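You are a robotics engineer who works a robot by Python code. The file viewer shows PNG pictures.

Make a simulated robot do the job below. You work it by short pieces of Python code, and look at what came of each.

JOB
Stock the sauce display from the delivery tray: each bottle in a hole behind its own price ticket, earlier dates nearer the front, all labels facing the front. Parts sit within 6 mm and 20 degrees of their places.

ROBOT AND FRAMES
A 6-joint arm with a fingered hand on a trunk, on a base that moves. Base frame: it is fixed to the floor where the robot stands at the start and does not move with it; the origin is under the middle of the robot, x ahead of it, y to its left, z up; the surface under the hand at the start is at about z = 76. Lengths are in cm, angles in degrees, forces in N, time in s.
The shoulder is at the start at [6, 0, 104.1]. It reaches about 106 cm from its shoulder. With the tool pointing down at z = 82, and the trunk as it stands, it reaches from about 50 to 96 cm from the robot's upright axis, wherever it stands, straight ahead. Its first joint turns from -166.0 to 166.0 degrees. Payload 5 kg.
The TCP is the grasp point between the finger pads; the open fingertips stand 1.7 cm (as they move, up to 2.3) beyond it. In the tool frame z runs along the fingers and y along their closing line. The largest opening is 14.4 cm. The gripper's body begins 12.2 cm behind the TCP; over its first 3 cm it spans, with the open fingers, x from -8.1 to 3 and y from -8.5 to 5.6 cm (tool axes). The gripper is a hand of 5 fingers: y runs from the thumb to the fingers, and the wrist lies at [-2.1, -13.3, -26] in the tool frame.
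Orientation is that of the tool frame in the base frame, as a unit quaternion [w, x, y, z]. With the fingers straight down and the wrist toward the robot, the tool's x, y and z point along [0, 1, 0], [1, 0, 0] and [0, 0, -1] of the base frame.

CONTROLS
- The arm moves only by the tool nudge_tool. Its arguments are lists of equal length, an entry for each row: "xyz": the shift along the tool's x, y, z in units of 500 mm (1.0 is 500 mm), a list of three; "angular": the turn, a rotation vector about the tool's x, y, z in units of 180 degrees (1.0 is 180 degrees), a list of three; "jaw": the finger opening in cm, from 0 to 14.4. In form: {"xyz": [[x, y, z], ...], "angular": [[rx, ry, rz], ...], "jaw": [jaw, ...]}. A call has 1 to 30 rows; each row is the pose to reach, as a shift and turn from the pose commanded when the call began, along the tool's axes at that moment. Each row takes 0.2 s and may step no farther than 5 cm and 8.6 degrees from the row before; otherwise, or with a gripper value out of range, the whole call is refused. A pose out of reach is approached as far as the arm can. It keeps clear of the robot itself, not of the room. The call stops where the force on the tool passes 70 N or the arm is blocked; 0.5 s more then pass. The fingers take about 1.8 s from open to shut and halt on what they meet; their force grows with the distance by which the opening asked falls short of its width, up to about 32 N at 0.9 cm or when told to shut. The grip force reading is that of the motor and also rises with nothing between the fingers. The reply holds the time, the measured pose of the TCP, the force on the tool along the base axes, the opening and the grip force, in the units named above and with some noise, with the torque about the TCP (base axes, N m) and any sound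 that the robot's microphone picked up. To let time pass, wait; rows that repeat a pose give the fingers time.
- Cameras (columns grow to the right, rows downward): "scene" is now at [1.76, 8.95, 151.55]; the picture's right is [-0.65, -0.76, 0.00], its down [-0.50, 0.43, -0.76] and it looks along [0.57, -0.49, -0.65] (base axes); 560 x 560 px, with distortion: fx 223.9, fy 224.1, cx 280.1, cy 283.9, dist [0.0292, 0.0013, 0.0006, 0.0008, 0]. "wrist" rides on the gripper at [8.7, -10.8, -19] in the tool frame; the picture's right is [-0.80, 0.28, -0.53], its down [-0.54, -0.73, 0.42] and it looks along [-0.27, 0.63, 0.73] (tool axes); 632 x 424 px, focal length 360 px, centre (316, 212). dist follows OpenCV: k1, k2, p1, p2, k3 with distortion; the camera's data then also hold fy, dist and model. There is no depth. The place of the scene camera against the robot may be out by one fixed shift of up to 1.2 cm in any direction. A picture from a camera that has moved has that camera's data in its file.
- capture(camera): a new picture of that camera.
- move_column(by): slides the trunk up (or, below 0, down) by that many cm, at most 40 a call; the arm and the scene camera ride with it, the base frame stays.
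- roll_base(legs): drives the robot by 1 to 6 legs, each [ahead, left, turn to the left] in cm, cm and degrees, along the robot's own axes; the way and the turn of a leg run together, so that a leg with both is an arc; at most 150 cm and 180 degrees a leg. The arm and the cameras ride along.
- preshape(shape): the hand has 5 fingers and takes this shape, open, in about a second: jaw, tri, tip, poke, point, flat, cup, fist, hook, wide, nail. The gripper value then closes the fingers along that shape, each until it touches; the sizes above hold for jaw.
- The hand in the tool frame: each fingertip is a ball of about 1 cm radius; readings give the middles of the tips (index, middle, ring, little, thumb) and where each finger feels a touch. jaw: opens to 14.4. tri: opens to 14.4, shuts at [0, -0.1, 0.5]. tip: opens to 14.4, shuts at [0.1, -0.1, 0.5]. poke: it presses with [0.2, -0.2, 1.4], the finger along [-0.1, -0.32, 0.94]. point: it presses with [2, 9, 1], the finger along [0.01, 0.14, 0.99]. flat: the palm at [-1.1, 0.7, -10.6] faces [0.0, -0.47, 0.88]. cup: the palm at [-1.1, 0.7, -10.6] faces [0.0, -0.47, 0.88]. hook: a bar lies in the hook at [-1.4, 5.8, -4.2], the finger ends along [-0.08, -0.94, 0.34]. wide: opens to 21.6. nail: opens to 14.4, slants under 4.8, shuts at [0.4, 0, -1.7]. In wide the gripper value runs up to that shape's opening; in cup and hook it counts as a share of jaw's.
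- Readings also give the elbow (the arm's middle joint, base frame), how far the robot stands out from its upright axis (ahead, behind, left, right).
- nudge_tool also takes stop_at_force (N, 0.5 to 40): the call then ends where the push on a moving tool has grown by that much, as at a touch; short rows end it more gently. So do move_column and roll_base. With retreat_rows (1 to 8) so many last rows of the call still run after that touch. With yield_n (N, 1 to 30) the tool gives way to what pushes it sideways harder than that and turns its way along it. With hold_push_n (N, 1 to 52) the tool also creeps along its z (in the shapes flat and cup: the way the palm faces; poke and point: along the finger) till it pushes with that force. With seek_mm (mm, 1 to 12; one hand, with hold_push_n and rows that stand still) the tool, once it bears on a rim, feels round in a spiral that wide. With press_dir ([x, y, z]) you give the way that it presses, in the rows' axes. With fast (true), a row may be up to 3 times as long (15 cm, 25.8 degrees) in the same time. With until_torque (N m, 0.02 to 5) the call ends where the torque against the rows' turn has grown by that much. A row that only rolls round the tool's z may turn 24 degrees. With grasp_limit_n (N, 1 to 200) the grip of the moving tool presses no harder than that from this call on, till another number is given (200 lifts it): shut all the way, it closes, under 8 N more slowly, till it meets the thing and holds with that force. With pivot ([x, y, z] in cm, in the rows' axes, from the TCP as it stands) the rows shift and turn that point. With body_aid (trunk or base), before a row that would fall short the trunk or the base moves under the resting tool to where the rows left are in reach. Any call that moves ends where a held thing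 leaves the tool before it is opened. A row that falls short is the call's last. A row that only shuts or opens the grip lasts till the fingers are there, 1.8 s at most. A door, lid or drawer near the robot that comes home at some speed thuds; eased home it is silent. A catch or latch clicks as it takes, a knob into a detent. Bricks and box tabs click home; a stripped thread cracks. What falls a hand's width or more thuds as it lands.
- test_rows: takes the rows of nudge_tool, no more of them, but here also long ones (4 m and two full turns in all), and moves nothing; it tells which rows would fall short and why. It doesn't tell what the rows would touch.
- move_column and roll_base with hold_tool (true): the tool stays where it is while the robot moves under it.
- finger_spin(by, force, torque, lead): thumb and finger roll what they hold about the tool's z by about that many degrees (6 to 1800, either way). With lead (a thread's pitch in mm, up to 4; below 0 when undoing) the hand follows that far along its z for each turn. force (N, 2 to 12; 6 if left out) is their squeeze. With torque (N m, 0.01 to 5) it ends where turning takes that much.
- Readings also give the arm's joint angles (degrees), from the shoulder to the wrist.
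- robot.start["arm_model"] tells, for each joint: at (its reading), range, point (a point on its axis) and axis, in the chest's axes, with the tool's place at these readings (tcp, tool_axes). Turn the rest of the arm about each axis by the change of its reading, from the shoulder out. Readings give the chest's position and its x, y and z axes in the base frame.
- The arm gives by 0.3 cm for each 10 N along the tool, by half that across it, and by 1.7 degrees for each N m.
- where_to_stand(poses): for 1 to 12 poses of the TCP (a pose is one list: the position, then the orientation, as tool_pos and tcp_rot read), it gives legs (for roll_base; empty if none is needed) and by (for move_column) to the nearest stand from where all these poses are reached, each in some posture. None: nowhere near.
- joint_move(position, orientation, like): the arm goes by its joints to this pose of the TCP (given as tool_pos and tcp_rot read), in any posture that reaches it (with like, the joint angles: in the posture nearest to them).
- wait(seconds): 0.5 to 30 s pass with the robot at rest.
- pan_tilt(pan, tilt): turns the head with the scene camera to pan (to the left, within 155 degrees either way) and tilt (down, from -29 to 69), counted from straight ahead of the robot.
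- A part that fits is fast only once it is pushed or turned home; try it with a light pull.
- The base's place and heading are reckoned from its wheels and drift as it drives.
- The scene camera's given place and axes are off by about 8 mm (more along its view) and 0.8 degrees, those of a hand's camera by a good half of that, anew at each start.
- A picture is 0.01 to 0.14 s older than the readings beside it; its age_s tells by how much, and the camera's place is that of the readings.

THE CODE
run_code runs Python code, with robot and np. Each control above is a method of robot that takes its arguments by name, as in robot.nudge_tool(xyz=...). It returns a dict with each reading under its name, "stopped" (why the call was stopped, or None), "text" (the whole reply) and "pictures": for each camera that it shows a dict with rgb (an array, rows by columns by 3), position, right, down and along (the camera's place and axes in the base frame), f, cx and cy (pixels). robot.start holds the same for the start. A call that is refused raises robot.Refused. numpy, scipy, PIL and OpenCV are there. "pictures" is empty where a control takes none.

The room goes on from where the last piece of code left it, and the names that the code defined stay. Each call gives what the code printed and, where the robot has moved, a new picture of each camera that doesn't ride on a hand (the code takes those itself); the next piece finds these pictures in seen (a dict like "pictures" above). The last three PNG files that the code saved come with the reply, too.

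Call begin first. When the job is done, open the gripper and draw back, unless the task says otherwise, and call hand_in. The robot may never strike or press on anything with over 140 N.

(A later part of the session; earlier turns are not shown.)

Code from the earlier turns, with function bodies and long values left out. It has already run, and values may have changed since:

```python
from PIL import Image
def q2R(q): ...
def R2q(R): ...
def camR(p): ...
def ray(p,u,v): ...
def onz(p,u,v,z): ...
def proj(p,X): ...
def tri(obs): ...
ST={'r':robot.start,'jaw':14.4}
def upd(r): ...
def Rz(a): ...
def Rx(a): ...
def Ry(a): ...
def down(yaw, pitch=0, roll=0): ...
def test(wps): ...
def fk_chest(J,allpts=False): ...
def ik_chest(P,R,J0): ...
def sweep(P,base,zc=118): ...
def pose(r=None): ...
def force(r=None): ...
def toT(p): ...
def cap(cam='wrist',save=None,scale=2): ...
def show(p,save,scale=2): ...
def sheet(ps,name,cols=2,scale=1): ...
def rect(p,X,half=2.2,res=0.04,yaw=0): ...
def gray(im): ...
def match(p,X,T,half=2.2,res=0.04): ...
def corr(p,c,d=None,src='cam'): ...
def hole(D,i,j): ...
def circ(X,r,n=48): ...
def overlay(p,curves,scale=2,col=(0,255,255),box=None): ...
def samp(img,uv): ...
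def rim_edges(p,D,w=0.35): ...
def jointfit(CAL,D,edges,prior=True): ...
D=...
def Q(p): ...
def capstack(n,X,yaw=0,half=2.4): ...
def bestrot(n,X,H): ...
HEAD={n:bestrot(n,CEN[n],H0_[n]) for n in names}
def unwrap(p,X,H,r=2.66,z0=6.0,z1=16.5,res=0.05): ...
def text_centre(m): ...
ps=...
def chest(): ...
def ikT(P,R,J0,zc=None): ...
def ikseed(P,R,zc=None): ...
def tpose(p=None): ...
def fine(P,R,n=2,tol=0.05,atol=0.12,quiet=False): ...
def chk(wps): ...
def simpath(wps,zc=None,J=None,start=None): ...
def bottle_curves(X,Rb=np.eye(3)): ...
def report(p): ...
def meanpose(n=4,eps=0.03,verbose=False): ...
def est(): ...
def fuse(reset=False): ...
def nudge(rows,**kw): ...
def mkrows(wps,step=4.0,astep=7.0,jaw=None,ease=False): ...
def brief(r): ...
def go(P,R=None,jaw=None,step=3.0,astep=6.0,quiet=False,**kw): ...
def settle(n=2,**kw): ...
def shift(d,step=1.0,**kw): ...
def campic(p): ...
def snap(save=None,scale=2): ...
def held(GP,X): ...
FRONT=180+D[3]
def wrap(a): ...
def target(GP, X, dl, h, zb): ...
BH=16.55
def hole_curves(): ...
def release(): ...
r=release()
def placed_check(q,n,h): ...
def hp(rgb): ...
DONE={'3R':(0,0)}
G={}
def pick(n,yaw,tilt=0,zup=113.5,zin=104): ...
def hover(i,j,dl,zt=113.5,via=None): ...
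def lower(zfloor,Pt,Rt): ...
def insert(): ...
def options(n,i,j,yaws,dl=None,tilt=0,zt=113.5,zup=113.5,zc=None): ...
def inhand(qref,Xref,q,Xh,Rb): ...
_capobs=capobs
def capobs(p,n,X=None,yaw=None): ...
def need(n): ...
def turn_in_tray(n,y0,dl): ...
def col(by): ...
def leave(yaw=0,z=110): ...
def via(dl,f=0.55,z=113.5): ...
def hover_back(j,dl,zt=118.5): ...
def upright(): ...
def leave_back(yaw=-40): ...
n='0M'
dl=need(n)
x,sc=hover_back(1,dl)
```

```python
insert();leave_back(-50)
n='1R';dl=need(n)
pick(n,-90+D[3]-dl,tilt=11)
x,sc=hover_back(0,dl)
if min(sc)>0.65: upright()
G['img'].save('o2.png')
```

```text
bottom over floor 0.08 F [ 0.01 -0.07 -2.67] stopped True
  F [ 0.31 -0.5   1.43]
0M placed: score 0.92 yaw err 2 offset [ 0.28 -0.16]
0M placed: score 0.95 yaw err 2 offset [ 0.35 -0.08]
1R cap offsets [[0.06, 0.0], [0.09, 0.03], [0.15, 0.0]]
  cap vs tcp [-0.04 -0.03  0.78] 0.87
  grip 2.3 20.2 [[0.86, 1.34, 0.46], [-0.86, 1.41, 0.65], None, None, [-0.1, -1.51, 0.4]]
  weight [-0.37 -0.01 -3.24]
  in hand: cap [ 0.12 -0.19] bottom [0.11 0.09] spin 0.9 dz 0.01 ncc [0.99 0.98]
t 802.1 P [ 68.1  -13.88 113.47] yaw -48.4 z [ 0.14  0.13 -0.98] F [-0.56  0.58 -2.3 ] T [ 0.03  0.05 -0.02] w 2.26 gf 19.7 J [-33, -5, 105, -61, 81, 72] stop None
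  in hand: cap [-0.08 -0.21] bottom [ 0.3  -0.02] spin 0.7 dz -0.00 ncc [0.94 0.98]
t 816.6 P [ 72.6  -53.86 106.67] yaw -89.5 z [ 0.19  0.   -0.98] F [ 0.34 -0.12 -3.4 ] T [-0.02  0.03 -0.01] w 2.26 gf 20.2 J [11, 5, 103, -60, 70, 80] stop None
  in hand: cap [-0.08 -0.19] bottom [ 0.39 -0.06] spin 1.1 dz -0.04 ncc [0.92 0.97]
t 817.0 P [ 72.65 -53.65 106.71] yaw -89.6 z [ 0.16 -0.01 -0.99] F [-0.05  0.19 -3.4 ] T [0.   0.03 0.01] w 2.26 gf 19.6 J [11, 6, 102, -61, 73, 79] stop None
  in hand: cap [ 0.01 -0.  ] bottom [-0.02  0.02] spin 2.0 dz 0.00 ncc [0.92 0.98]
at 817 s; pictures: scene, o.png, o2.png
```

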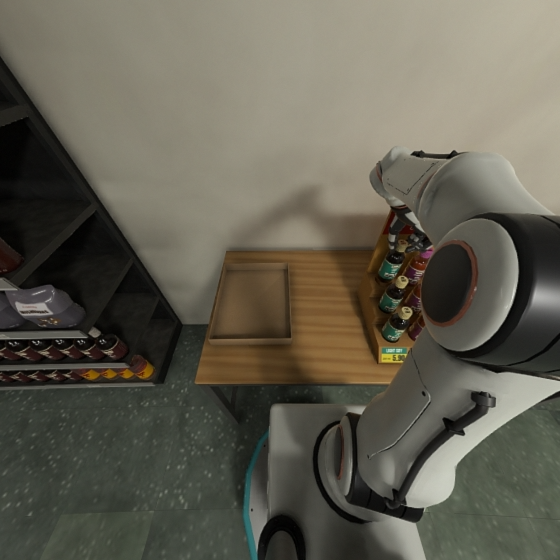

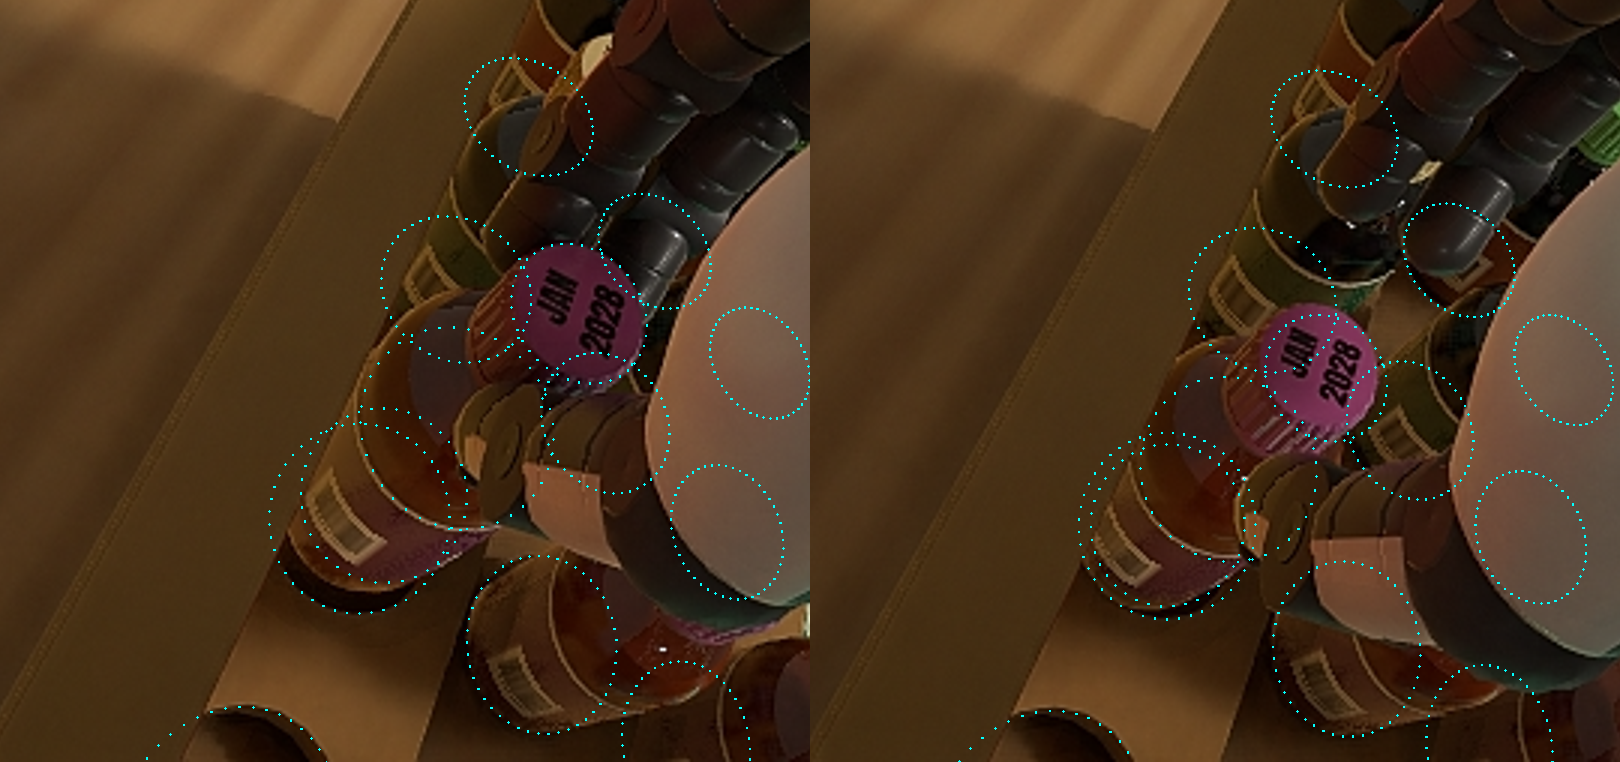

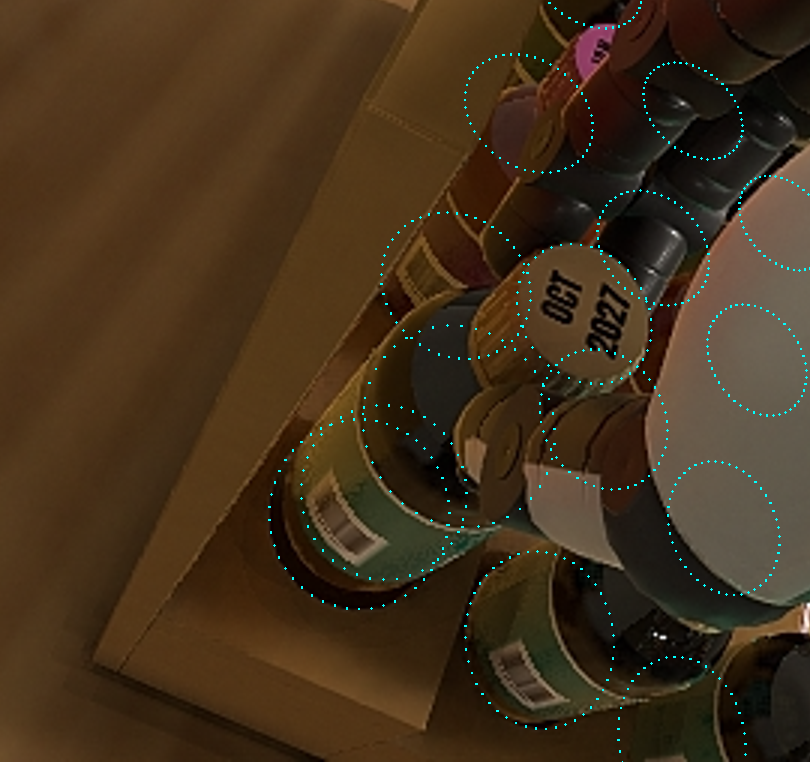

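```python
insert();leave_back(-20)
FIN=[]
for P,R in [((58,-54,116),down(-20,-8)),((58,-68,116),down(-20,-8)),((58,-79,116),down(-30,-8)),((58,-70,116),down(15,-8))]:
    assert chk([(P,R)])
    go(P,R,quiet=True);shift([0,0,-0.6],quiet=True);shift([0,0,0.6],quiet=True);FIN.append(snap())
sheet(FIN,'sheet.png',2,1.2)
```

```text
bottom over floor -0.12 F [-0.46  0.1  -3.01] stopped True
  F [-0.04  0.66  1.39]
1R placed: score 0.94 yaw err 0 offset [ 0.3  -0.11]
1R placed: score 0.89 yaw err 2 offset [ 0.21 -0.13]
at 852 s; pictures: scene, o.png, sheet.png
```

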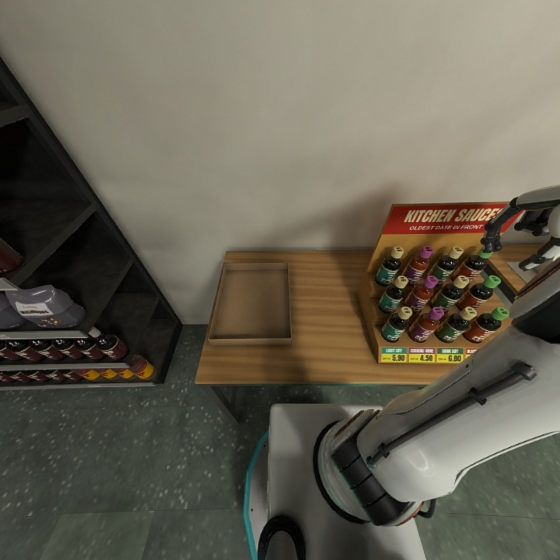

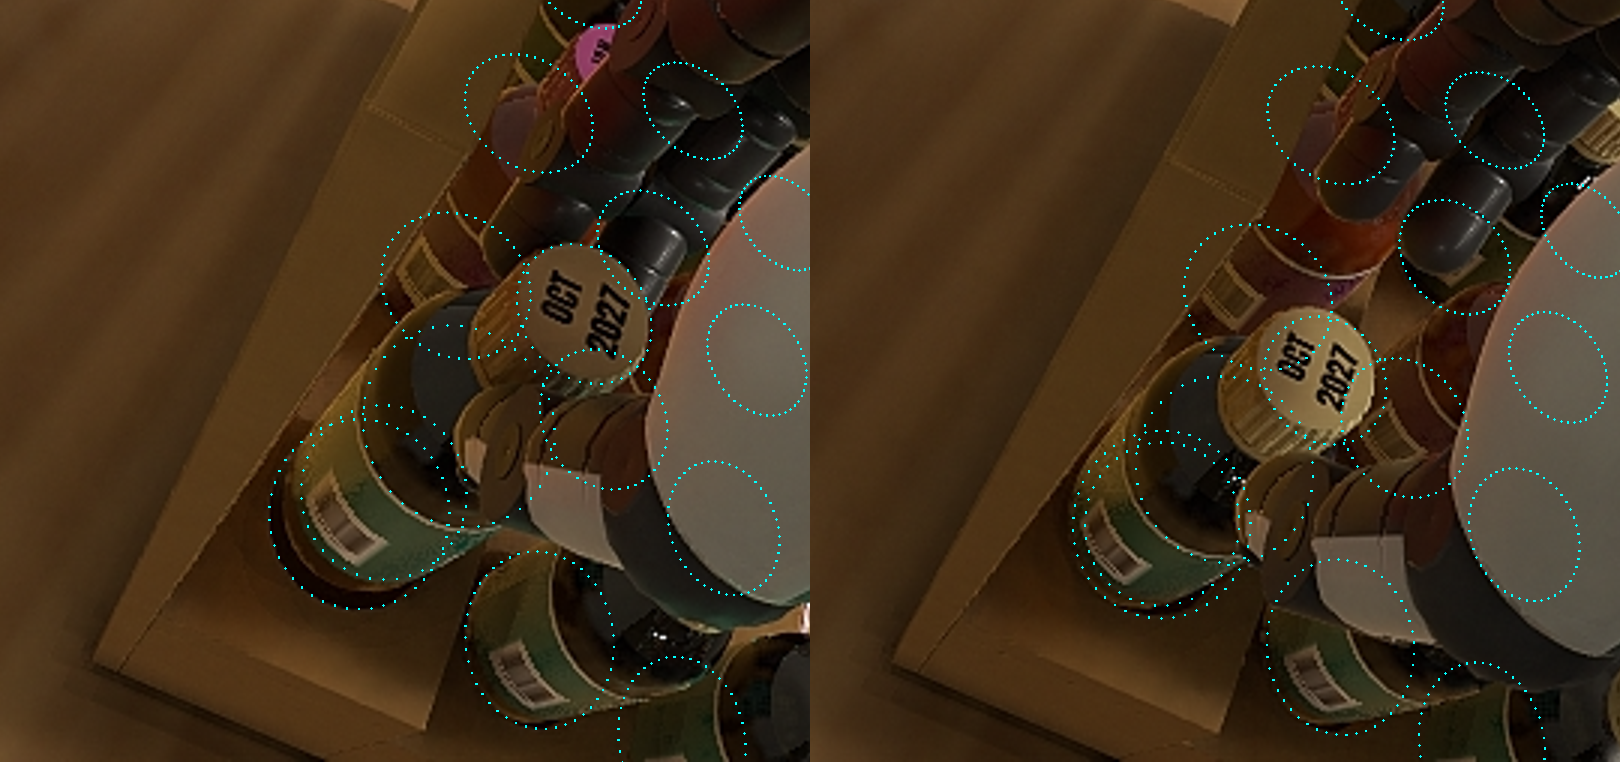

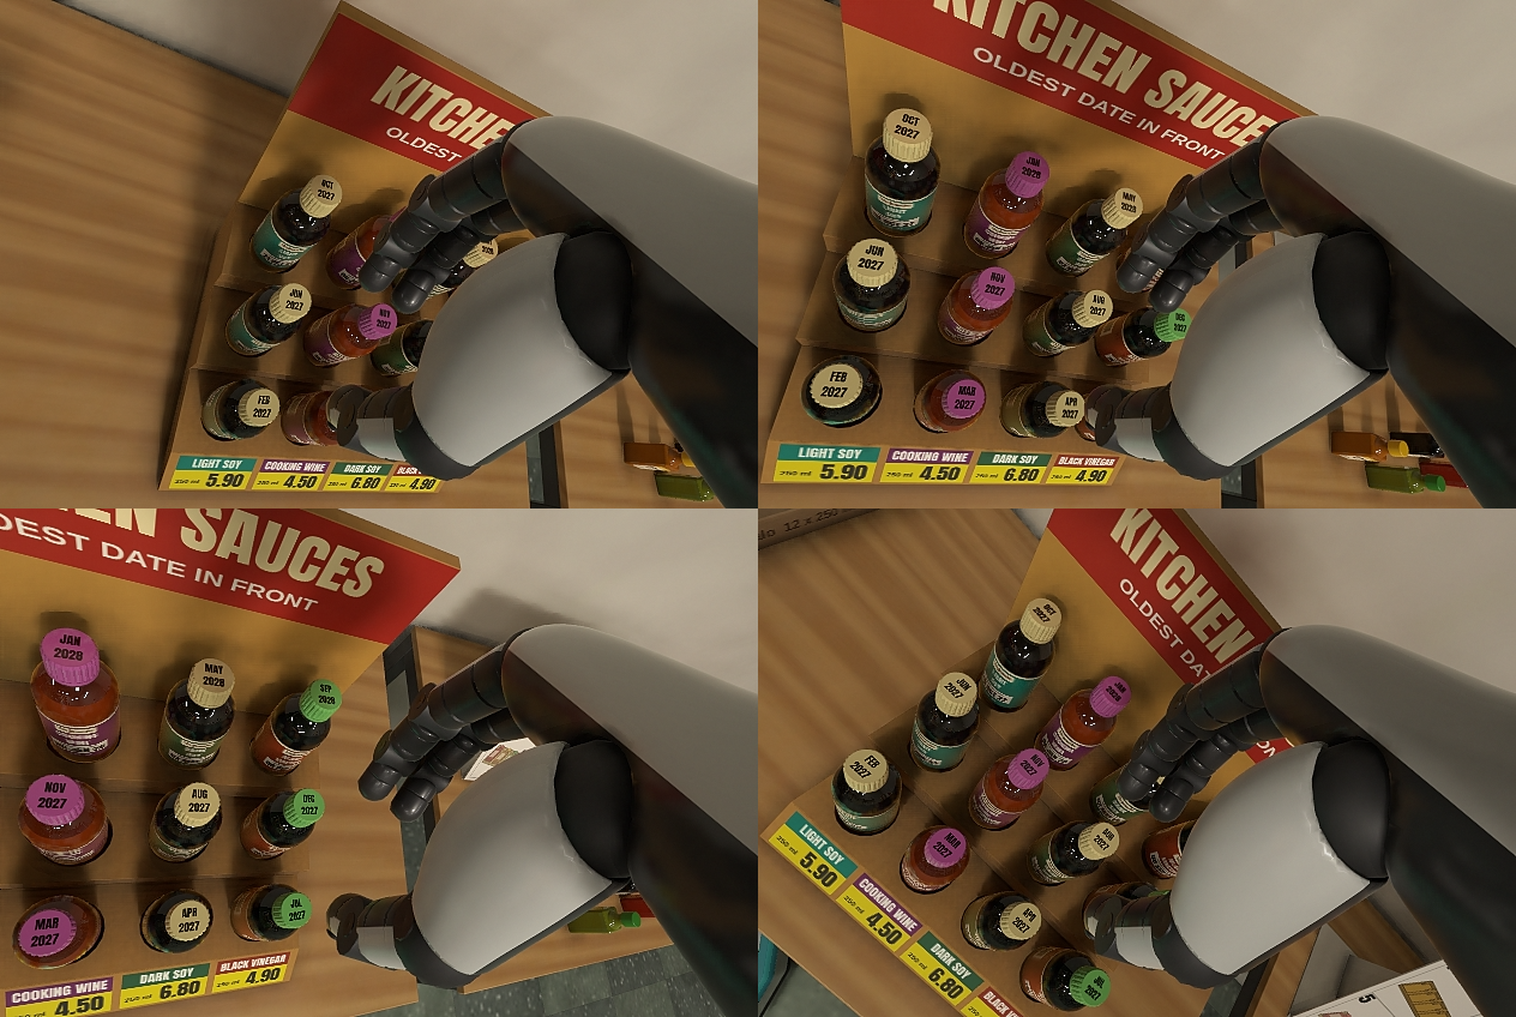

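```python
for n,(i,j) in sorted(DONE.items(),key=lambda t:t[1]):
    h=hole(D,i,j);Xc=h+[0,0,BH-2];ob=[];ys=[]
    for q in FIN:
        sc,d,Y=max([(lambda o:(o[1],d,o[0]))(_capobs(q,n,Xc,wrap(FRONT-HEAD[n])+d)) for d in np.arange(-10,10.1,2)],key=lambda t:t[0])
        if sc>0.8: ob.append((q,*proj(q,Y)[0]));ys.append(d)
    if len(ob)>1: Y,e=tri(ob);print((i,j),n,'offset',Y-Xc,'yaw',ys)
    elif ob: print((i,j),n,'one view',onz(*ob[0],Xc[2])-Xc,ys)
    else: print((i,j),n,'none')
FR=[]
wp=[((47,-76,112),down(-10,5)),((45,-78,104),down(-8,14))]
simpath(wp)
if chk(wp):
    for w in wp: go(*w,step=2,astep=4)
    FR.append(snap('w.png',2))
```

```text
(0, 0) 3R offset [0.19 0.22 0.37] yaw [np.float64(2.0), np.float64(2.0), np.float64(2.0)]
(0, 1) 2R offset [0.11 0.19 0.27] yaw [np.float64(0.0), np.float64(2.0), np.float64(0.0)]
(0, 2) 1M offset [0.04 0.07 0.39] yaw [np.float64(2.0), np.float64(2.0), np.float64(0.0)]
(0, 3) 1L offset [0.04 0.21 0.34] yaw [np.float64(4.0), np.float64(4.0)]
(1, 0) 3L offset [0.12 0.07 0.37] yaw [np.float64(2.0), np.float64(2.0), np.float64(2.0)]
(1, 1) 0L offset [0.07 0.28 0.35] yaw [np.float64(-2.0), np.float64(-2.0), np.float64(-2.0), np.float64(-2.0)]
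(1, 2) 2M offset [0.01 0.23 0.32] yaw [np.float64(0.0), np.float64(0.0), np.float64(0.0)]
(1, 3) 0R offset [0.01 0.26 0.22] yaw [np.float64(2.0), np.float64(2.0)]
(2, 0) 1R offset [0.18 0.06 0.4 ] yaw [np.float64(0.0), np.float64(2.0), np.float64(0.0)]
(2, 1) 0M offset [0.25 0.03 0.29] yaw [np.float64(2.0), np.float64(2.0), np.float64(2.0)]
(2, 2) 2L offset [0.   0.1  0.24] yaw [np.float64(2.0), np.float64(2.0)]
(2, 3) 3M one view [ 0.13 -0.09  0.  ] [np.float64(0.0)]
sim min [  65.    1.   91.   10.   72. -122.] max [ 82.   6. 110.  38.  84. -99.] err 0.0 maxstep 23.0
t 854.4 P [ 47.02 -75.96 111.96] yaw -10.0 z [ 0.09 -0.01 -1.  ] F [ 0.29 -0.34 -0.5 ] T [-0.   -0.02  0.  ] w 5.43 gf 0.0 J [75, 1, 101, 21, 76, -100] stop None
t 856.4 P [ 44.94 -77.93 104.02] yaw -8.1 z [ 0.24 -0.03 -0.97] F [-0.22  0.87 -0.4 ] T [-0.04 -0.04 -0.02] w 5.43 gf 0.0 J [82, 6, 110, 38, 73, -122] stop None
at 856 s; pictures: scene, w.png
```

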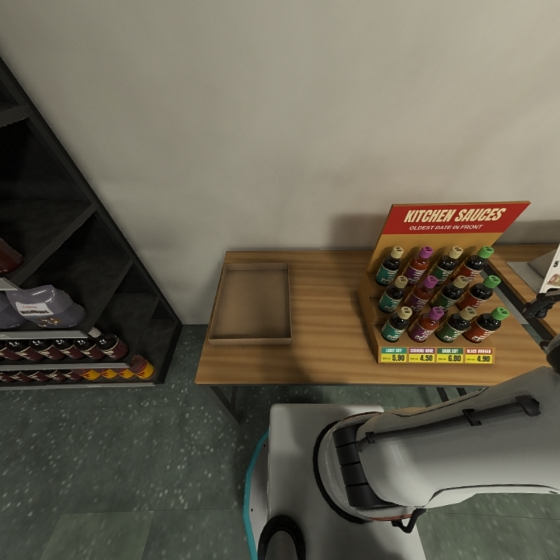

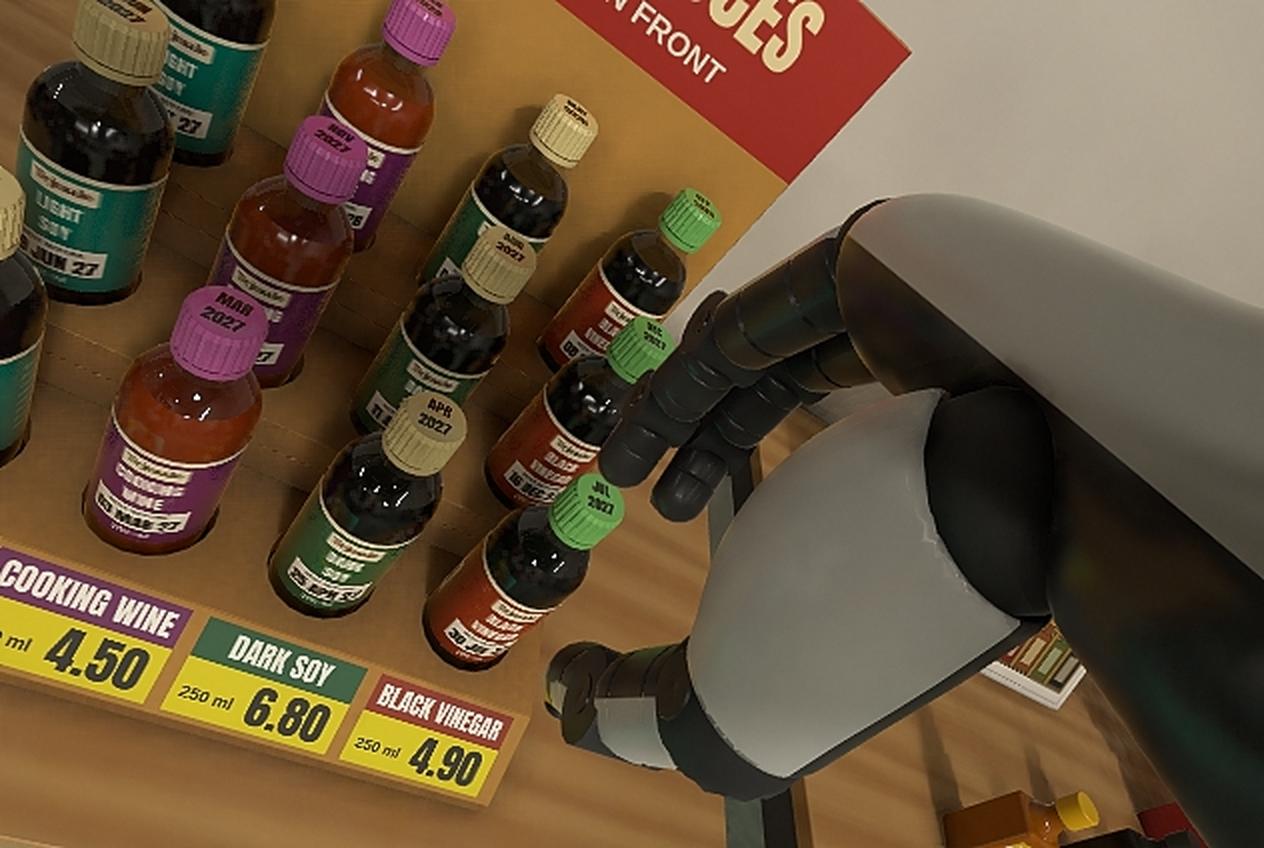

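```python
wp=[((46,-64,107),down(-12,10))]
simpath(wp)
if chk(wp):
    go(*wp[0],step=2,astep=4);FR.append(snap('w.png',2))
wp=[((50,-60,116),down(-15,0)),((58,-30,120),down(0))]
assert chk(wp)
for w in wp: go(*w,quiet=True)
ST['jaw']=14.4;r=settle(8);brief(r)
r=upd(robot.wait(seconds=3))
ps=cap('scene');Image.fromarray(ps['rgb'][180:400,180:560]).resize((1520,880),Image.LANCZOS).save('s.png')
```

```text
sim min [  73.  -19.  121.   33.   65. -114.] max [  78.   -6.  129.   37.   68. -104.] err 0.0 maxstep 13.0
t 859.4 P [ 46.02 -63.97 107.08] yaw -11.9 z [ 0.17 -0.04 -0.98] F [ 0.08 -1.12  0.2 ] T [-0.   -0.03  0.02] w 5.43 gf 0.0 J [73, -19, 129, 33, 65, -104] stop None
TEST ["would fall short: row 2, 3, 4 (row 2: the arm would meet the robot's body; short by 5.6 cm and 3.0 degrees; another posture of the arm reaches the last pose; with body_aid the robot looks for a place from which the rows are in reach)", 'fingertips at the last pose, as now bent (base frame): [[52.8, -43.0, 119.4], [52.3, -45.4, 119.4], [47.0, -46.5, 127.8], [46.4, -48.1, 128.7], [45.1, -42.4, 119.5]]']
Traceback (most recent call last):
  File "code58", line 7, in <module>
    assert chk(wp)
           ~~~^^^^
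AssertionError
at 859 s; pictures: scene, w.png
```

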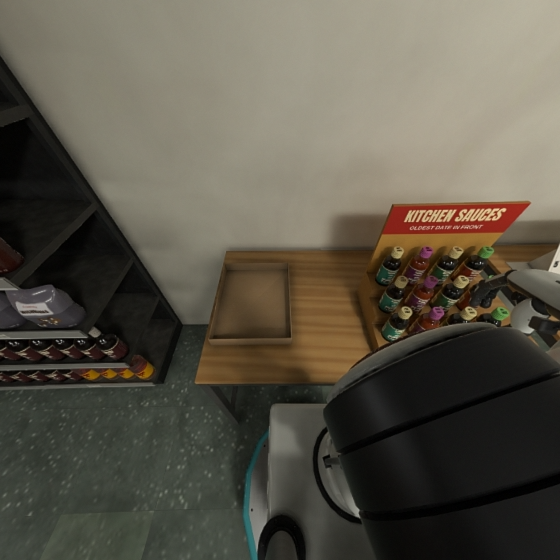

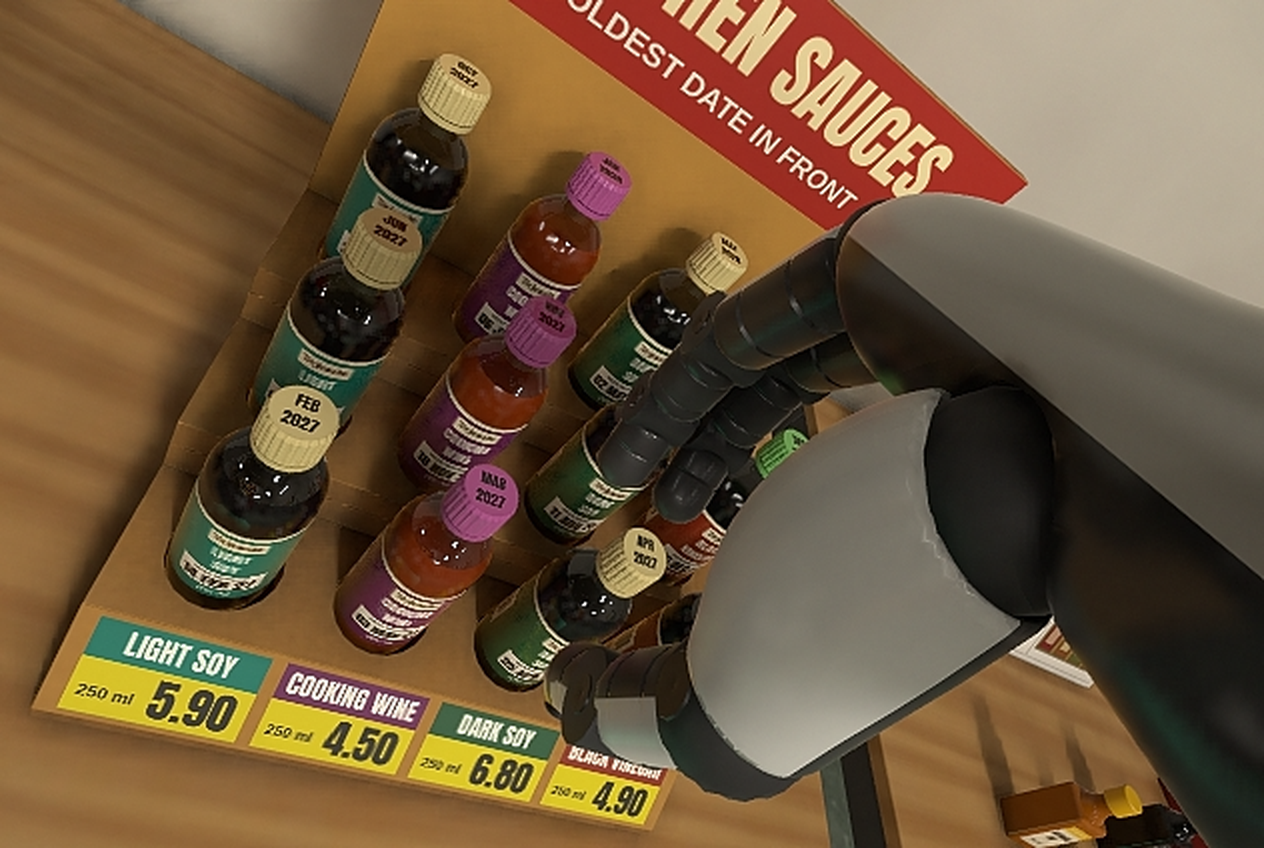

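```python
wp=[((55,-65,116),down(-15,0)),((62,-50,118),down(-5)),((66,-22,118),down(10))]
assert chk(wp)
for w in wp: go(*w,quiet=True)
ST['jaw']=14.4;r=settle(8);brief(r)
r=upd(robot.wait(seconds=3))
ps=cap('scene');Image.fromarray(ps['rgb'][180:400,180:560]).resize((1520,880),Image.LANCZOS).save('s.png')
```

```text
t 873.5 P [ 66.05 -21.99 118.12] yaw 10.0 z [-0. -0. -1.] F [ 0.07 -0.7   0.5 ] T [ 0.03 -0.01 -0.01] w 13.84 gf 0.1 J [-8, -17, 108, -15, 61, -18] stop None
at 877 s; pictures: scene, s.png
```

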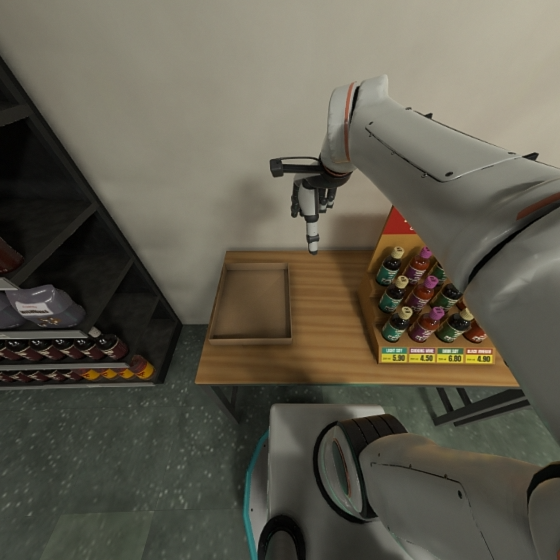

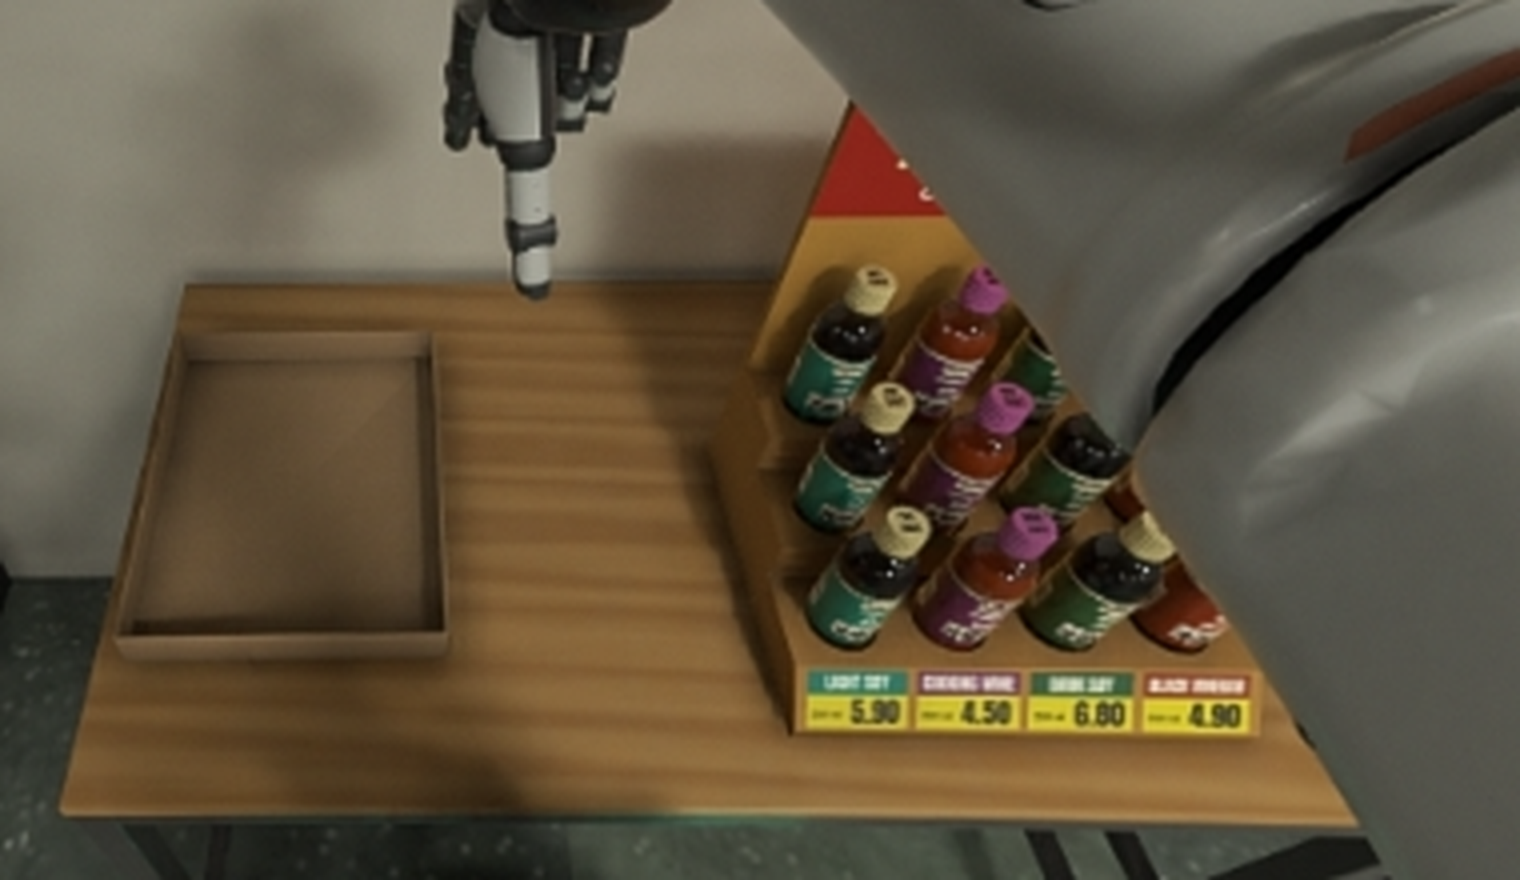

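```python
wp=[((76,-2,108),down(25))]
assert chk(wp);go(*wp[0])
r=upd(robot.pan_tilt(pan=-35,tilt=45))
ps=cap('scene','s.png',2)
```

```text
t 879.9 P [ 76.01  -1.88 108.11] yaw 24.8 z [ 0.    0.01 -1.  ] F [-0.12 -0.34 -0.1 ] T [-0.01 -0.    0.03] w 13.84 gf 0.0 J [-25, 10, 94, -12, 45, -11] stop None
at 881 s; pictures: scene, s.png
```

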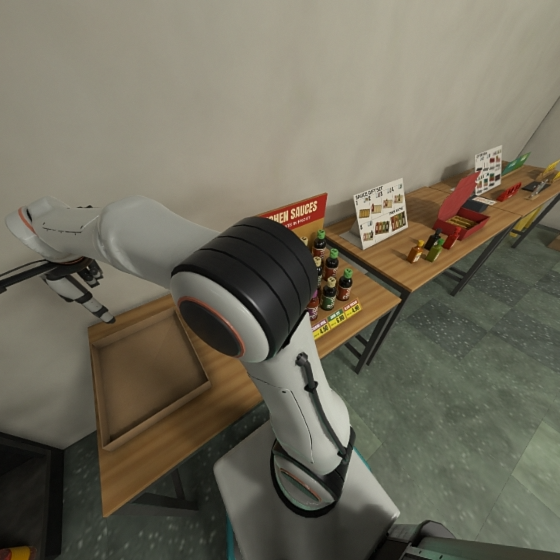

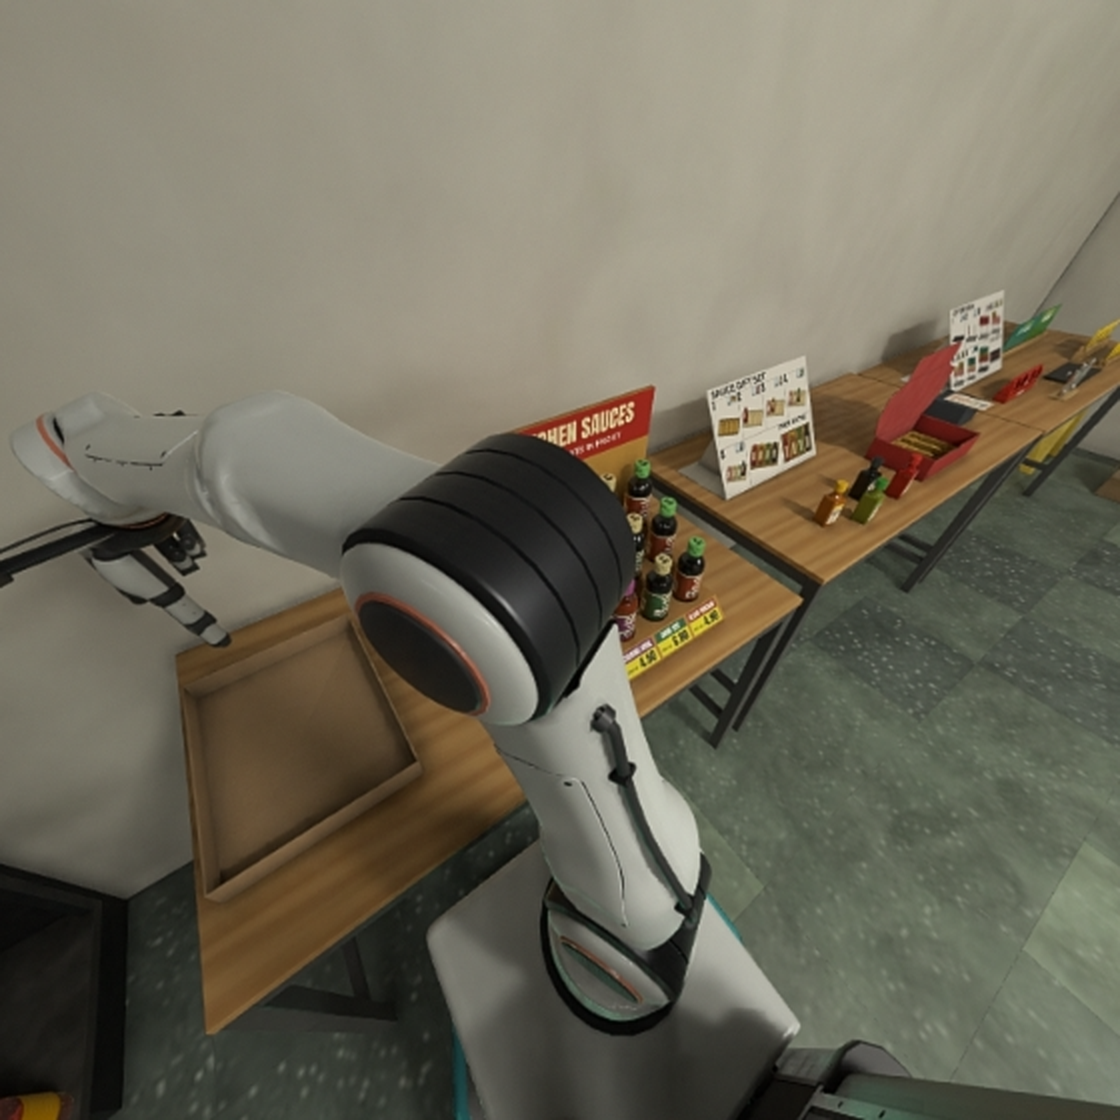

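Request:
hand_in()

```text
Handed in.
```

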